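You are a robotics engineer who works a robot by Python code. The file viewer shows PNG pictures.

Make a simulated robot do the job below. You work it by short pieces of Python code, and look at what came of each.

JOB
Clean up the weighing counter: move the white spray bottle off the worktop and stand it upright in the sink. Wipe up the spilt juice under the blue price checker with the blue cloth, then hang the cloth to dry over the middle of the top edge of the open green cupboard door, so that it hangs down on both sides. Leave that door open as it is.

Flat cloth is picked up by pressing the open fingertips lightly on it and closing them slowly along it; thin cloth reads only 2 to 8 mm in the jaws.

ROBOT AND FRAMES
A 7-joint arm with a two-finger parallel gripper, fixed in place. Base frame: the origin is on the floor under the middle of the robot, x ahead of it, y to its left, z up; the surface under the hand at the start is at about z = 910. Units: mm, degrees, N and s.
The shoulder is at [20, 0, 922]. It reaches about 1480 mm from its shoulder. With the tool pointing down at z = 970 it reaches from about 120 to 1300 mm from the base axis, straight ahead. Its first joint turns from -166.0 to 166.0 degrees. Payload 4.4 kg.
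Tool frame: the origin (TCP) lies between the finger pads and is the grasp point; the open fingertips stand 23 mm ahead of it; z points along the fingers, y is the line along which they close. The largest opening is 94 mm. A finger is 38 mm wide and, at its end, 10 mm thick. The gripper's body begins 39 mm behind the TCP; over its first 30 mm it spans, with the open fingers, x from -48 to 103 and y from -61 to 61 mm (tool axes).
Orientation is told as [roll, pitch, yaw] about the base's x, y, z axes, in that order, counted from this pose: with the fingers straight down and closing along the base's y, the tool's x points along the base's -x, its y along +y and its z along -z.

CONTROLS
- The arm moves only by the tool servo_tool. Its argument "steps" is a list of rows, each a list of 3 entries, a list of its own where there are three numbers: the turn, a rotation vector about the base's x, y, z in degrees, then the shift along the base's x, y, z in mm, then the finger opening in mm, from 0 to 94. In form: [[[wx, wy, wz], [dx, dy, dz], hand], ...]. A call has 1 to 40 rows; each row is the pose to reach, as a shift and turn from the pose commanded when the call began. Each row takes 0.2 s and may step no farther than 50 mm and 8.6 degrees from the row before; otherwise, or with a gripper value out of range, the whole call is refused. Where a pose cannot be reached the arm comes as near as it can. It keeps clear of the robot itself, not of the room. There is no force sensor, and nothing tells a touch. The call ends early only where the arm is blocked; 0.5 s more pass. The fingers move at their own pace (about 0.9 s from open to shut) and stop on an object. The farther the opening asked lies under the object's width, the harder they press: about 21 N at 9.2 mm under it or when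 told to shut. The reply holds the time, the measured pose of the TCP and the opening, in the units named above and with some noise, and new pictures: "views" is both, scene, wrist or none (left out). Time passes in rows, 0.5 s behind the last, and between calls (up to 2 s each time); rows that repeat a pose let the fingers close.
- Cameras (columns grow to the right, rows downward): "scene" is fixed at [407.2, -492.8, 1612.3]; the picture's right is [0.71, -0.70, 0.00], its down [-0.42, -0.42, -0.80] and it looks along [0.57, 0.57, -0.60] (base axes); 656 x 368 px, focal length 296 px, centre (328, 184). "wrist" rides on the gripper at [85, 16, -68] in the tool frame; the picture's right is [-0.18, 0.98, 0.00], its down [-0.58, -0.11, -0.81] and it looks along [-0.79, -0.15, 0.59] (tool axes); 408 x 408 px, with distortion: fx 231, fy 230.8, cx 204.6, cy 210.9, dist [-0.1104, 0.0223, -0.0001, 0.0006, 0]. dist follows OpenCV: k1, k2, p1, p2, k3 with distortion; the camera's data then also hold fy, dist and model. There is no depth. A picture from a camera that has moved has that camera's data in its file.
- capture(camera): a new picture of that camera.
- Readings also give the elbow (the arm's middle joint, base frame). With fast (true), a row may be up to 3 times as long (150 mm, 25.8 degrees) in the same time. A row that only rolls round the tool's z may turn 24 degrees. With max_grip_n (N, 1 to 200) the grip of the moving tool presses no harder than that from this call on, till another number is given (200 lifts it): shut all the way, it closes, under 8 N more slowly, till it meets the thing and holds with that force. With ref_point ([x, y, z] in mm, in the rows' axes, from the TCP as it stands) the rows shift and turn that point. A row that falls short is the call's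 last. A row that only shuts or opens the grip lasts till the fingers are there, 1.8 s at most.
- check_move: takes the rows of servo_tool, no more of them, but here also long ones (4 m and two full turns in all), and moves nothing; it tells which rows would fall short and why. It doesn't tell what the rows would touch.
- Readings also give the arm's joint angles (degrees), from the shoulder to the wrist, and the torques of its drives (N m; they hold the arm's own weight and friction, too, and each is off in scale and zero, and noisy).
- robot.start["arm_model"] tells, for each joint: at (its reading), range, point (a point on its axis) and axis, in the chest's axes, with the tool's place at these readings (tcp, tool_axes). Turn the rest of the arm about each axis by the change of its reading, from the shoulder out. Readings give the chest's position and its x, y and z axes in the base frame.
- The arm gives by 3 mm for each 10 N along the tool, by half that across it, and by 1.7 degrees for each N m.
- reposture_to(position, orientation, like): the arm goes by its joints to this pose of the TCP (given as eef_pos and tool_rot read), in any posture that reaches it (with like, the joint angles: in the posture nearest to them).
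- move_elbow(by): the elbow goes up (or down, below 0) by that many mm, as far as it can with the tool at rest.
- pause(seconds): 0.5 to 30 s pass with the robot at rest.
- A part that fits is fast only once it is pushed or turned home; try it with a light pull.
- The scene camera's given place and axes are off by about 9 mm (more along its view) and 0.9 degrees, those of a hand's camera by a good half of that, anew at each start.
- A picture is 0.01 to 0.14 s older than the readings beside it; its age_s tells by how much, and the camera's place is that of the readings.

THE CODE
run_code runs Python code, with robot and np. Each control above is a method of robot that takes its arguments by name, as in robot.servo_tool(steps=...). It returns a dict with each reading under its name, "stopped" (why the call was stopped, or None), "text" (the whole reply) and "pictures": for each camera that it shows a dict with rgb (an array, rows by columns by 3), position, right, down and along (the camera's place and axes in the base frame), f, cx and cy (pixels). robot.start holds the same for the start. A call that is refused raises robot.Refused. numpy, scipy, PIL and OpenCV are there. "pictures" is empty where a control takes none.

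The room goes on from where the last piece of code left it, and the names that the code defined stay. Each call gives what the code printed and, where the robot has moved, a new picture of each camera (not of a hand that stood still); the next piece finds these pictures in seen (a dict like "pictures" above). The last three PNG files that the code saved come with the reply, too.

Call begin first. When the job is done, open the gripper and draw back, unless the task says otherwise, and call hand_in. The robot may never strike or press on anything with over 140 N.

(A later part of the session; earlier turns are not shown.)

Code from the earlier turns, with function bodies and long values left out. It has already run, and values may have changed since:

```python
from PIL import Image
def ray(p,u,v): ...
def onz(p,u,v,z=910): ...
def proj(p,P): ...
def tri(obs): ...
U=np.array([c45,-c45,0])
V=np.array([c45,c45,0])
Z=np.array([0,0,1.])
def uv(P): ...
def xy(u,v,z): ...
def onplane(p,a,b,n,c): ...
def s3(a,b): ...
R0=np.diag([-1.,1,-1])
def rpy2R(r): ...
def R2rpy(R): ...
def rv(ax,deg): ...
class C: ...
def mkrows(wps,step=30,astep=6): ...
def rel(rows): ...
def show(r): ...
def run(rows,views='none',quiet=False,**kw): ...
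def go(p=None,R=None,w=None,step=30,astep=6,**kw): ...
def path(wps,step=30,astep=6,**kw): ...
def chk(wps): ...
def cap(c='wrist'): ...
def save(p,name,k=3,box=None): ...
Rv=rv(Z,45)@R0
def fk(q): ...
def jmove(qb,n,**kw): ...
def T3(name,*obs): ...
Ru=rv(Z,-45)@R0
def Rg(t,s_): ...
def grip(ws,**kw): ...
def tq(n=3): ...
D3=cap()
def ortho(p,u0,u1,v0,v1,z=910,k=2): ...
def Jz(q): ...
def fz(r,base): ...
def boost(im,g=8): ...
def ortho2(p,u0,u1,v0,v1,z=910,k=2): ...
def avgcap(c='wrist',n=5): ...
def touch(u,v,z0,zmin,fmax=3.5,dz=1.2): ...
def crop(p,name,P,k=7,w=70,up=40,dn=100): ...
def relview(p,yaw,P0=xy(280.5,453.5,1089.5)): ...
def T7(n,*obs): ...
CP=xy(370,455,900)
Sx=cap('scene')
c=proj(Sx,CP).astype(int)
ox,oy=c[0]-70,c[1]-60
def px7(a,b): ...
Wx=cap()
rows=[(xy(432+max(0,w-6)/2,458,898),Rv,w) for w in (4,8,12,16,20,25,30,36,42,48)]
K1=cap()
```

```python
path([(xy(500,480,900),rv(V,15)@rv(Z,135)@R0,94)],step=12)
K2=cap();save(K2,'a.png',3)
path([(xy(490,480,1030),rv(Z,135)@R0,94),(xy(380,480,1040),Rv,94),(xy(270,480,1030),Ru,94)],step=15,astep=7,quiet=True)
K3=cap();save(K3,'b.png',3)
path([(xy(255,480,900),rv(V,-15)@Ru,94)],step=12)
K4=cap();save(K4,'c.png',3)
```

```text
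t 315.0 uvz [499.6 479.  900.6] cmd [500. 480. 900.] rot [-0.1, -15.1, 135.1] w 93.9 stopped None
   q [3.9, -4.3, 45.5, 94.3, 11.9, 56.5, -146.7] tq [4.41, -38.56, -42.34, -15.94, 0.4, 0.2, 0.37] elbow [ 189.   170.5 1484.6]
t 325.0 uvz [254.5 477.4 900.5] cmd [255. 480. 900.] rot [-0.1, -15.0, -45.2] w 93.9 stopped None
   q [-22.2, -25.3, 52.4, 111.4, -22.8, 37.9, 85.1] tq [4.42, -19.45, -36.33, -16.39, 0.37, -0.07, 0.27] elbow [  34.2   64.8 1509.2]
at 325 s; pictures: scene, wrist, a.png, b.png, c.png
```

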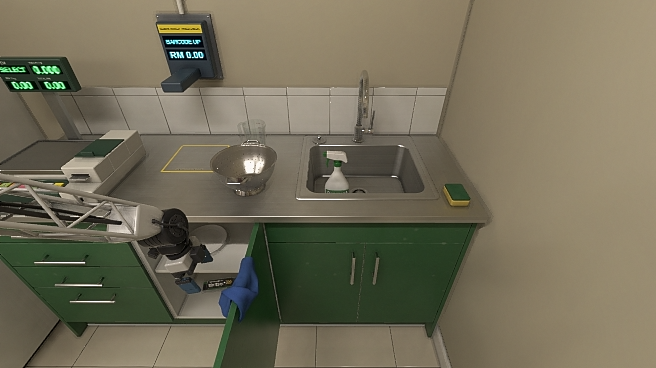

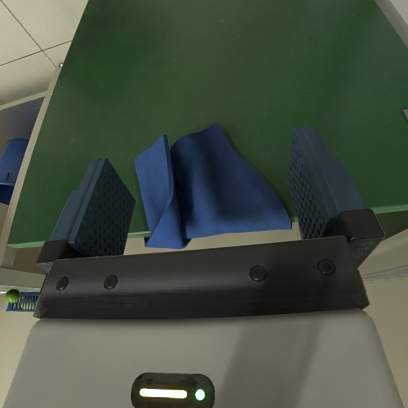

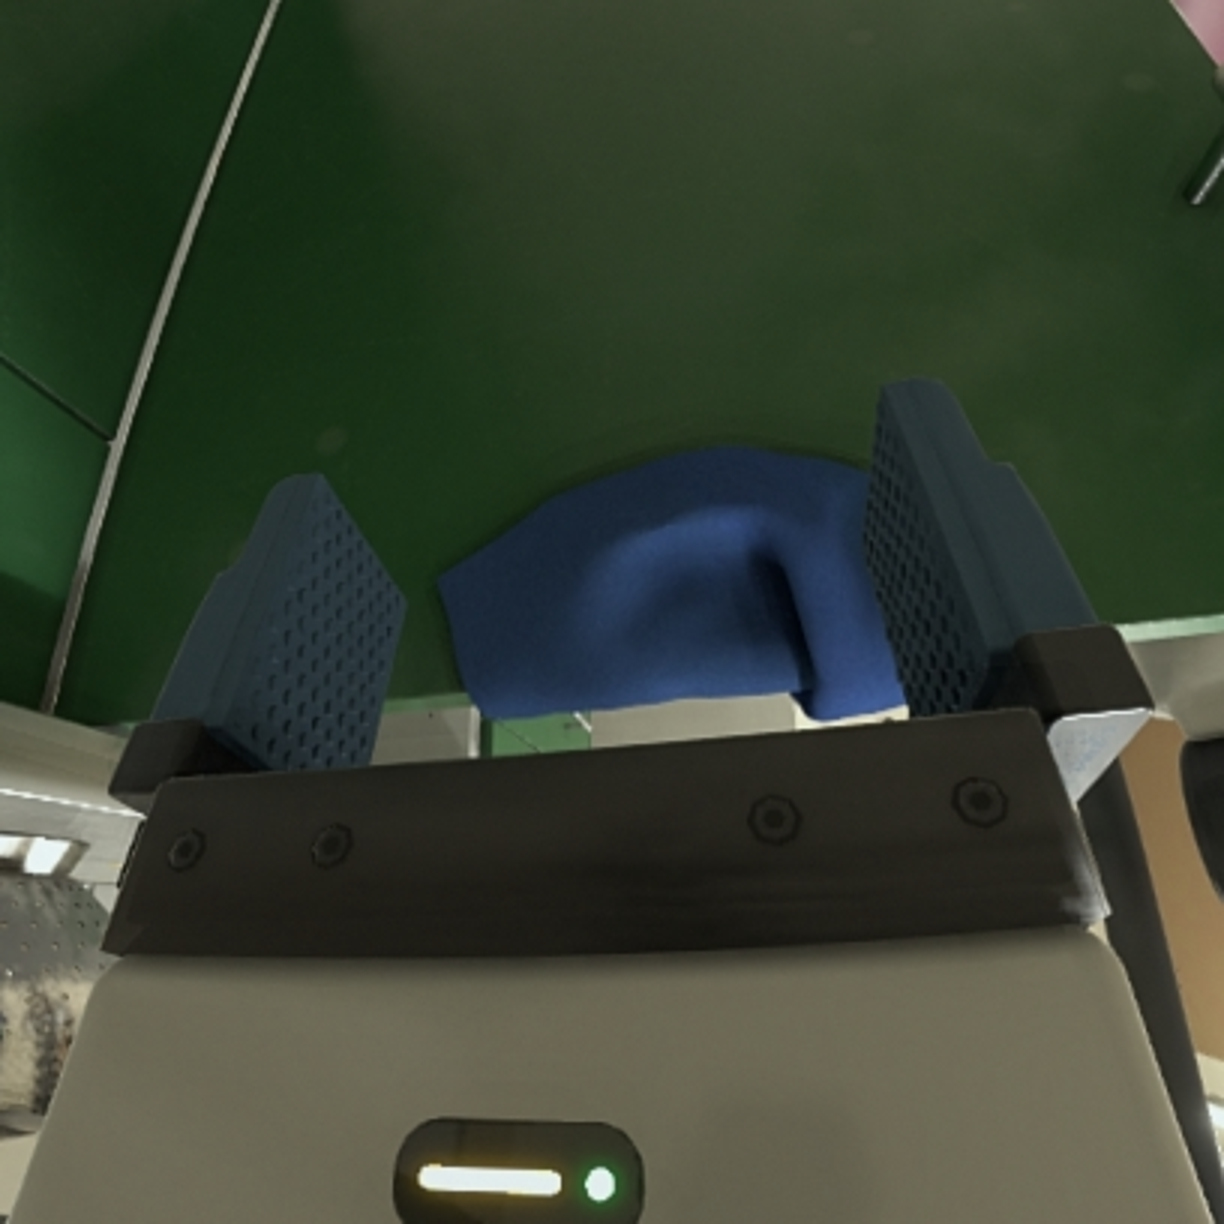

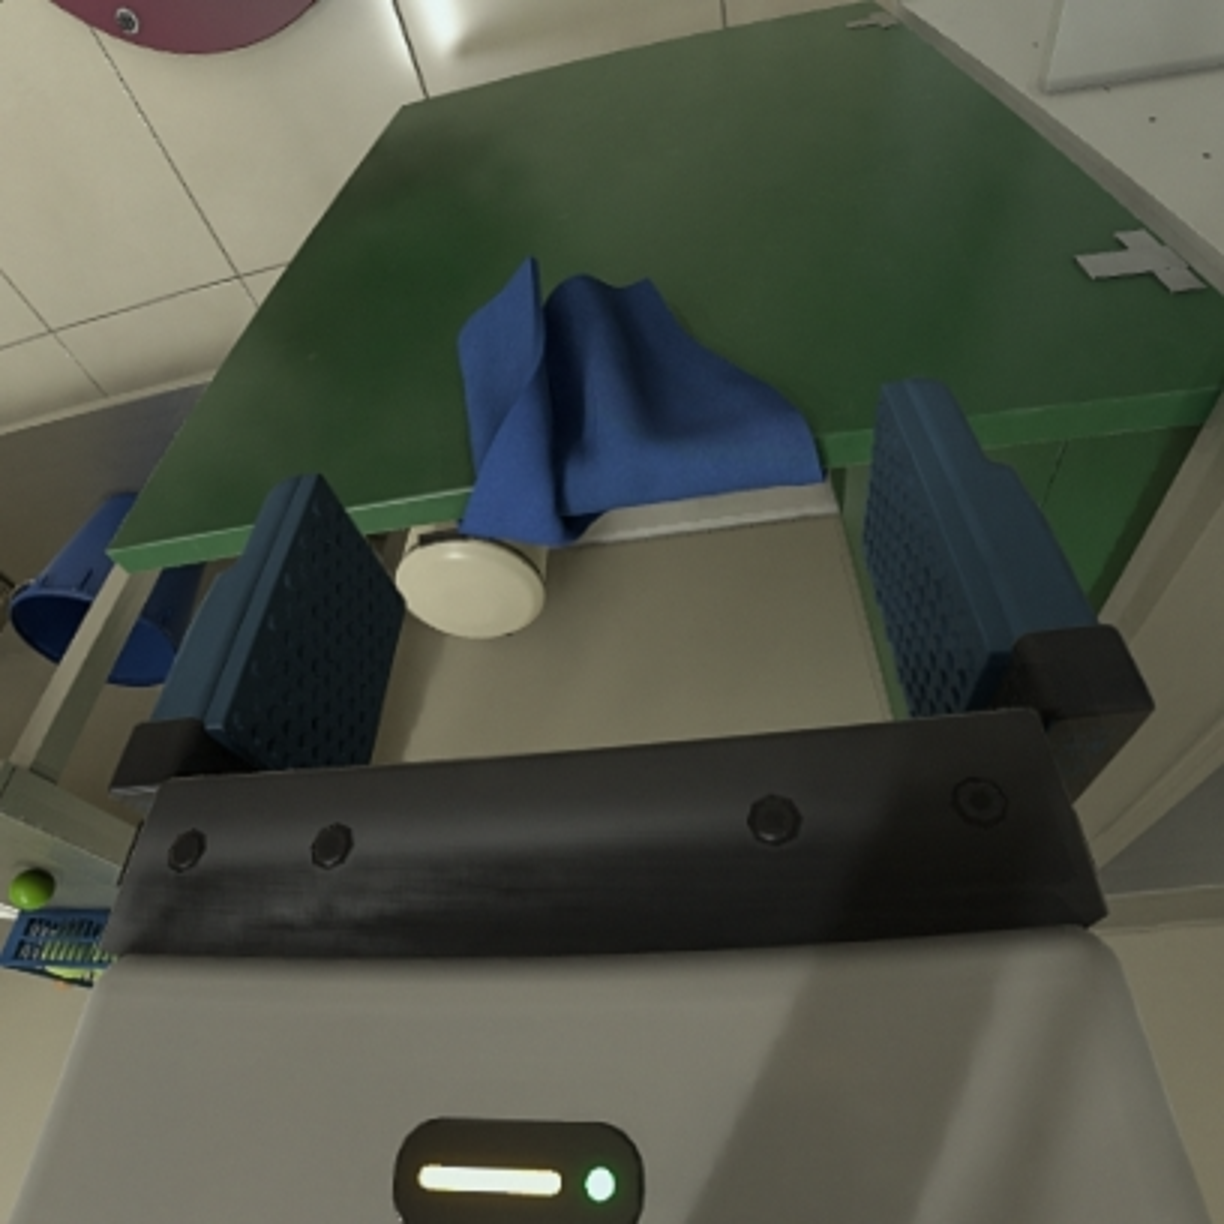

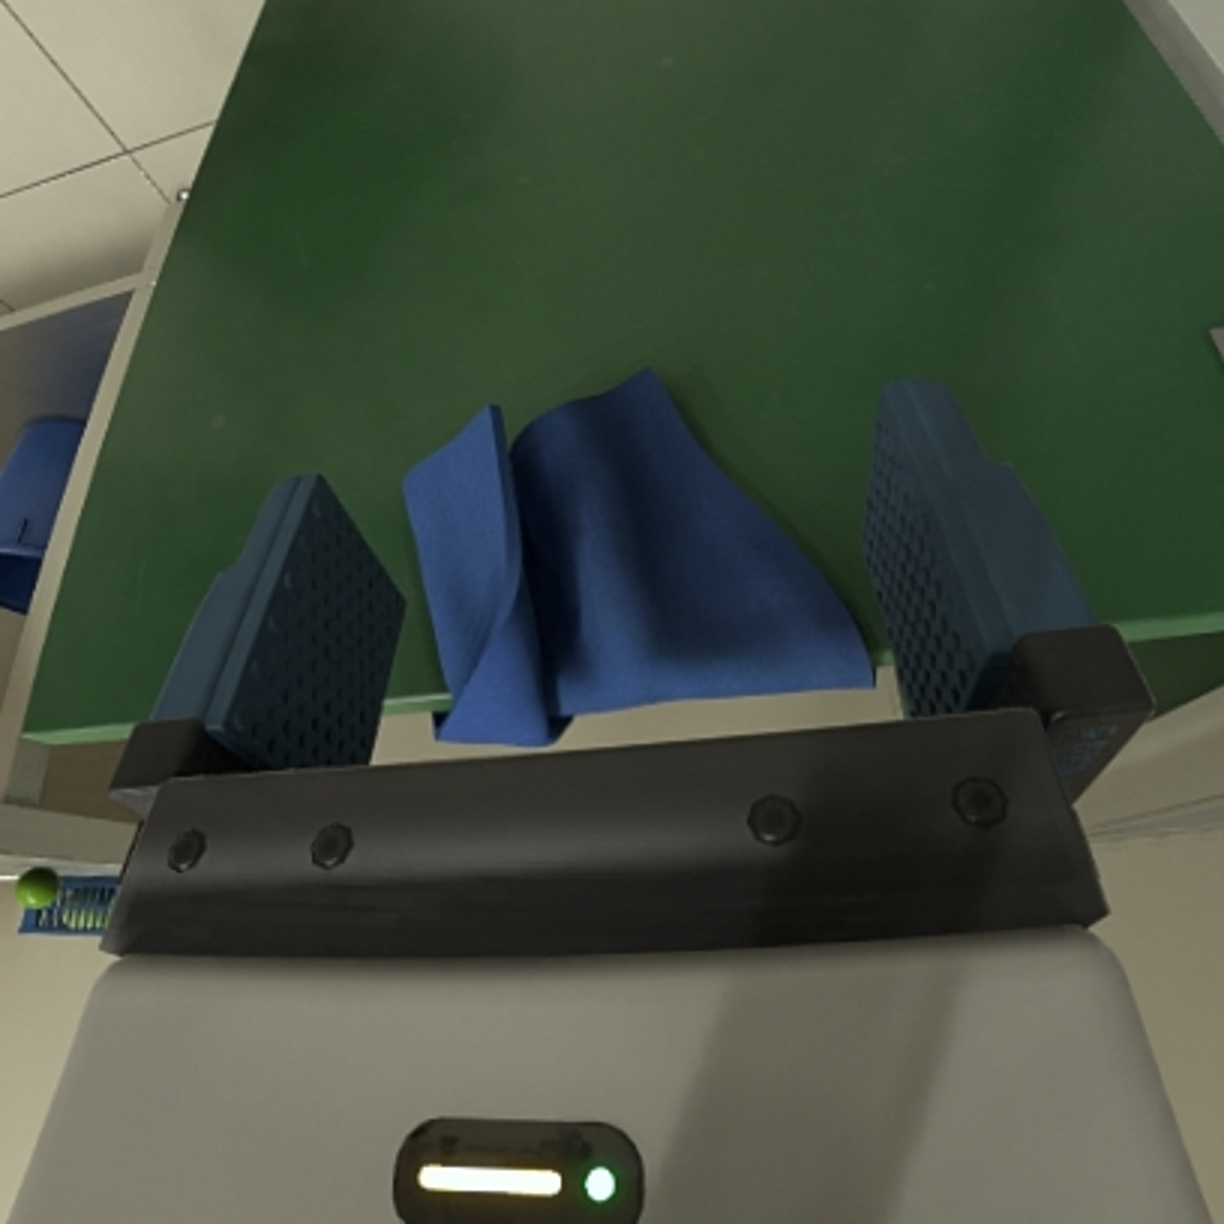

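```python
T3('outer far corner',(K1,509,413),(K2,439,581))
print('outer mid',uv(onplane(K2,*s3(735,447),U,400)),uv(onplane(K2,*s3(735,447),U,410)))
print('outer near corner',uv(onplane(K1,*s3(982,335),U,395)))
T3('inner far corner',(K3,647,279),(K4,650,367))
T3('inner near corner',(K3,532,258),(K4,494,405))
T3('inner near fold',(K3,459,338),(K4,404,483))
T3('door free corner',(K3,107,552),(K4,22,735))
print('door corner now/before',uv(onz(K3,*s3(107,552),870)),uv(onz(D3,*s3(133,606),870)))
print('cloth on the edge',uv(onz(K3,*s3(472,490),872)),uv(onz(K3,*s3(817,440),872)))
print('hinge end',uv(onplane(K1,*s3(160,500),U,388)),uv(onplane(K2,*s3(62,715),U,388)))
```

```text
outer far corner [389.3 559.9 832.1] [1.2, 1.2]
outer mid [400.  451.3 800.1] [410.  451.9 807.3]
outer near corner [395.  368.3 835. ]
inner far corner [345.2 479.2 767.6] [0.8, 0.8]
inner near corner [308.3 435.3 805.8] [0.7, 0.7]
inner near fold [336.5 392.8 807.3] [0.7, 0.7]
door free corner [369.8 200.7 874. ] [1.0, 1.0]
door corner now/before [372.5 194.5 870. ] [372.6 197.1 870. ]
cloth on the edge [371.9 394.7 872. ] [372.3 540.8 872. ]
hinge end [388.  727.9 847.2] [388.  726.9 868.7]
at 325 s; pictures: none, as the robot has not moved
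```

```python
Sa=avgcap('scene')
wps=[(xy(240,490,1040),Ru,94),(xy(110,700,1130),rv(Z,10)@R0,94),(xy(30,840,1160),rv(U,-8)@Rv,94)]
print(robot.check_move(steps=rel(mkrows(wps)))['text'])
path(wps,step=20)
robot.pause(seconds=25)
L1=avgcap();Sb=avgcap('scene')
B=(-220,220,720,1220)
Image.fromarray(np.hstack([ortho(L1,*B,k=1.5),boost(ortho2(L1,*B,k=1.5))])).save('o.png')
def blue(p):
    im=p['rgb'][250:330,215:270].astype(int);m=(im[...,2]>im[...,0]+25)&(im[...,2]>im[...,1]+12);y,x=np.nonzero(m);return m.sum(),x.mean().round(2),y.mean().round(2)
print(blue(Sa),blue(Sb))
save(Sb,'a.png',3);save(L1,'b.png',2)
```

```text
every row is in reach
t 331.9 uvz [  29.6  837.9 1160.2] cmd [  30.  840. 1160.] rot [-0.1, 8.0, 44.9] w 93.9 stopped None
   q [-43.9, 3.8, 29.5, 77.9, -0.2, 76.7, -0.9] tq [3.69, -46.28, -44.2, -21.32, 0.22, 0.04, 0.17] elbow [  16.6  261.3 1515.8]
(np.int64(1185), np.float64(25.43), np.float64(38.25)) (np.int64(1203), np.float64(25.42), np.float64(38.12))
at 357 s; pictures: scene, wrist, o.png, a.png, b.png
```

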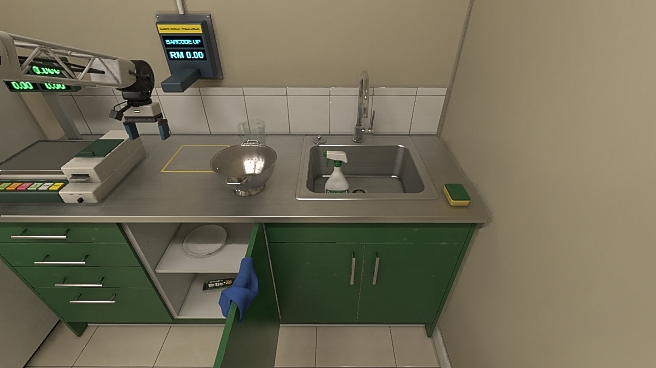

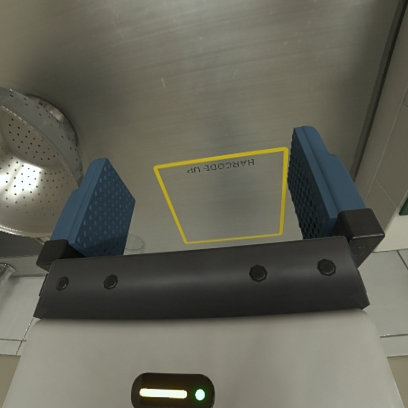

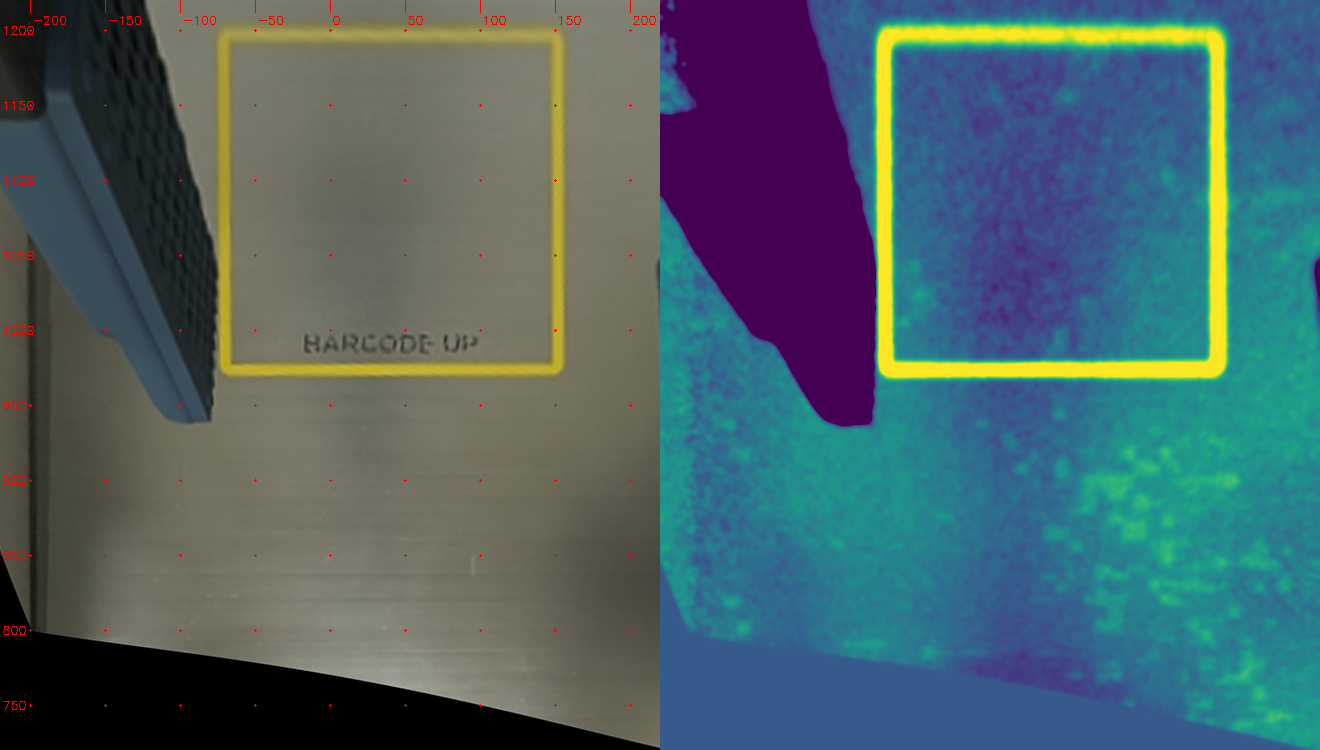

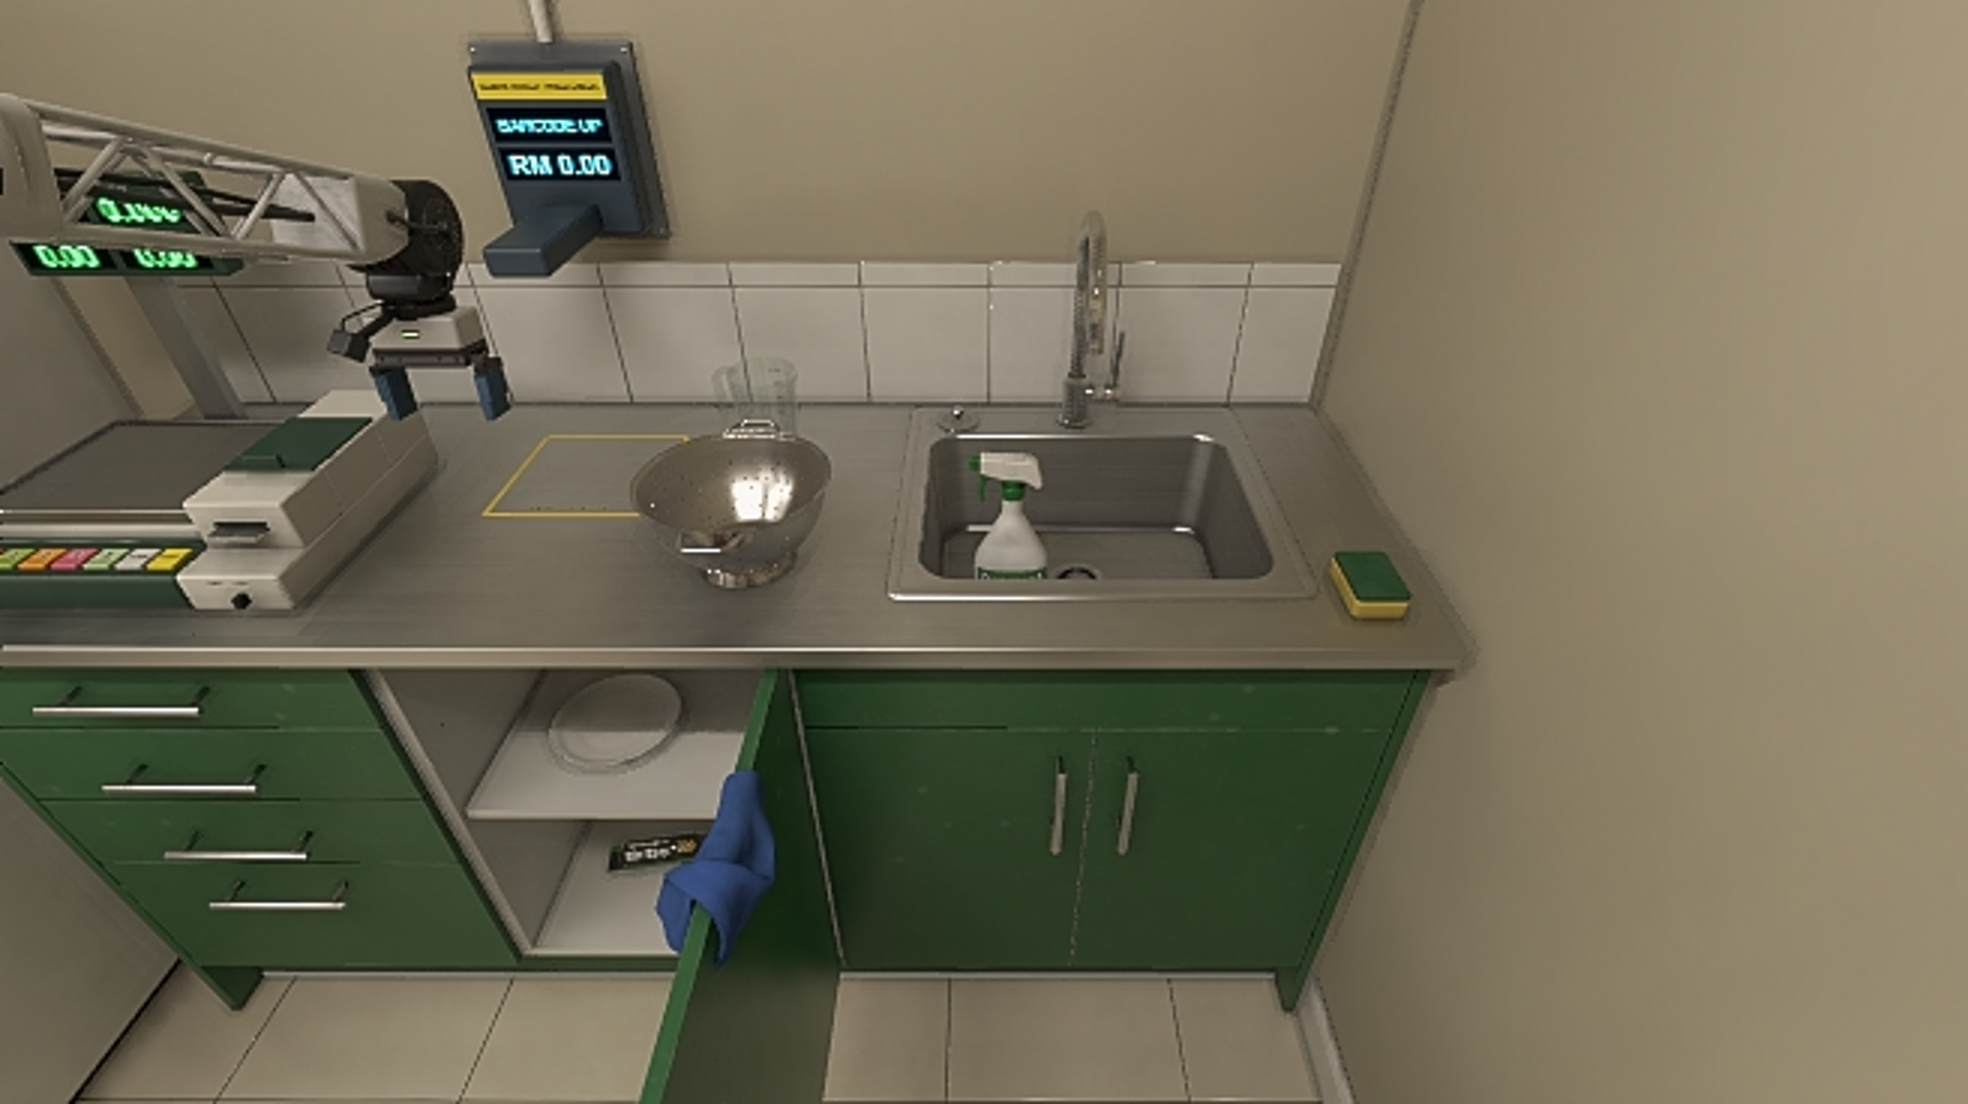

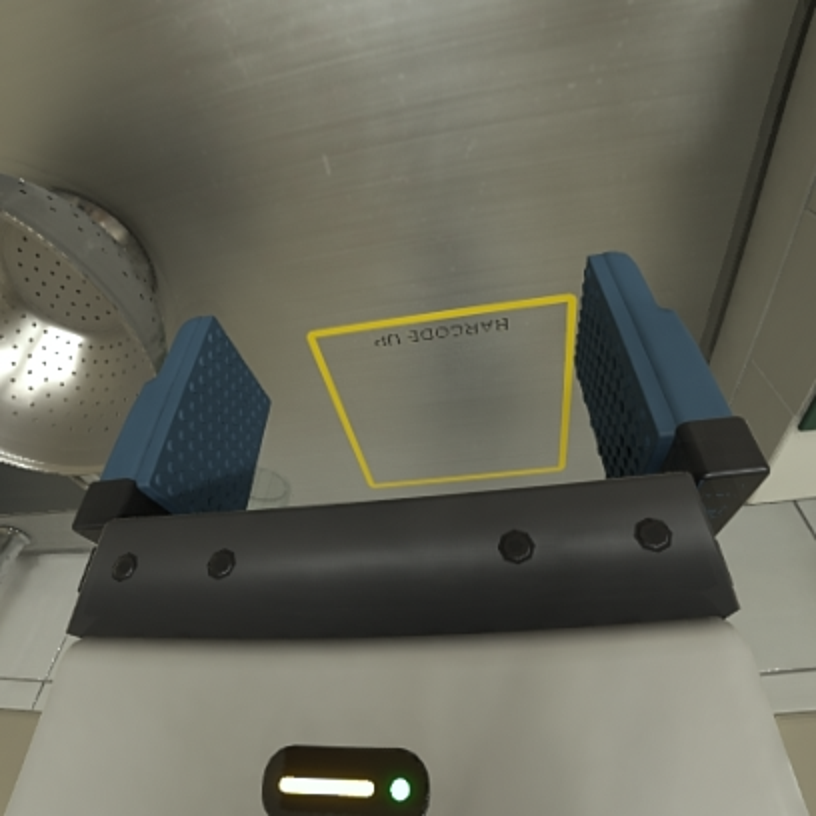

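View /workdir/runs/start0/o.png

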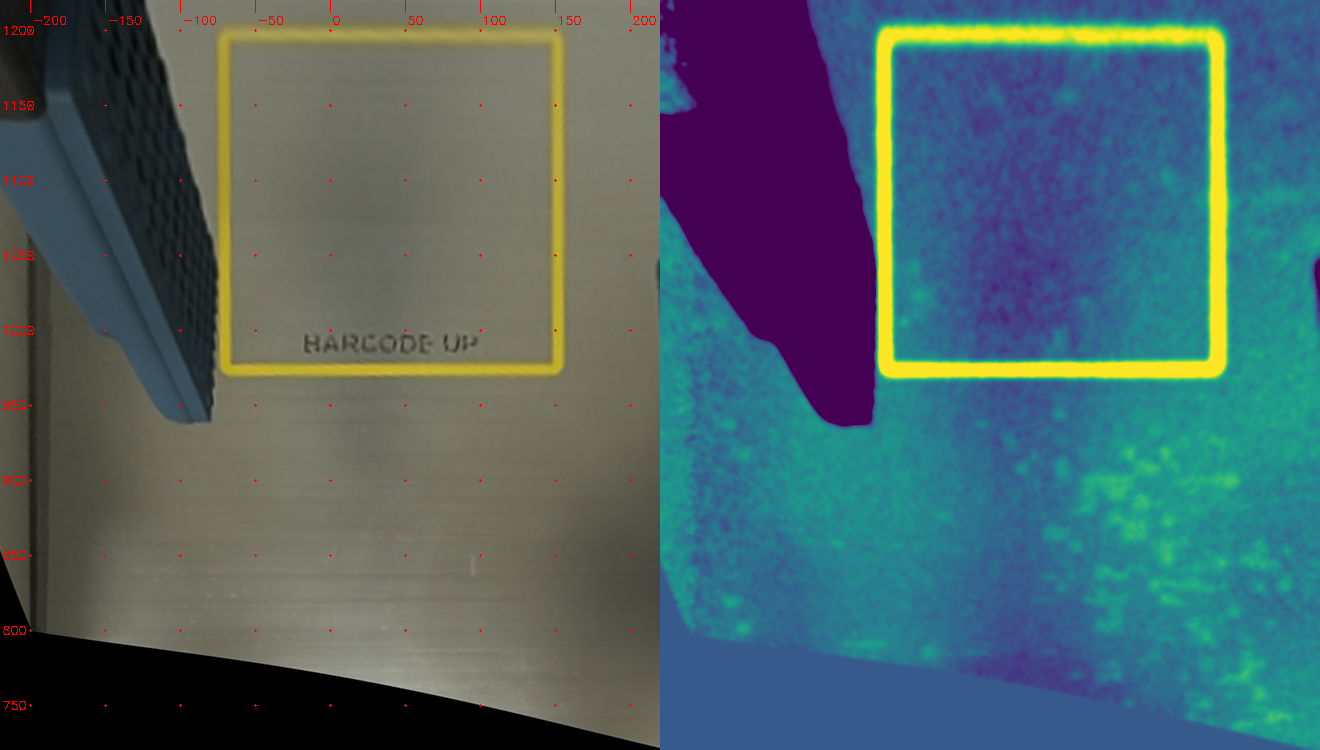

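Request:
hand_in()

```text
Handed in.
```

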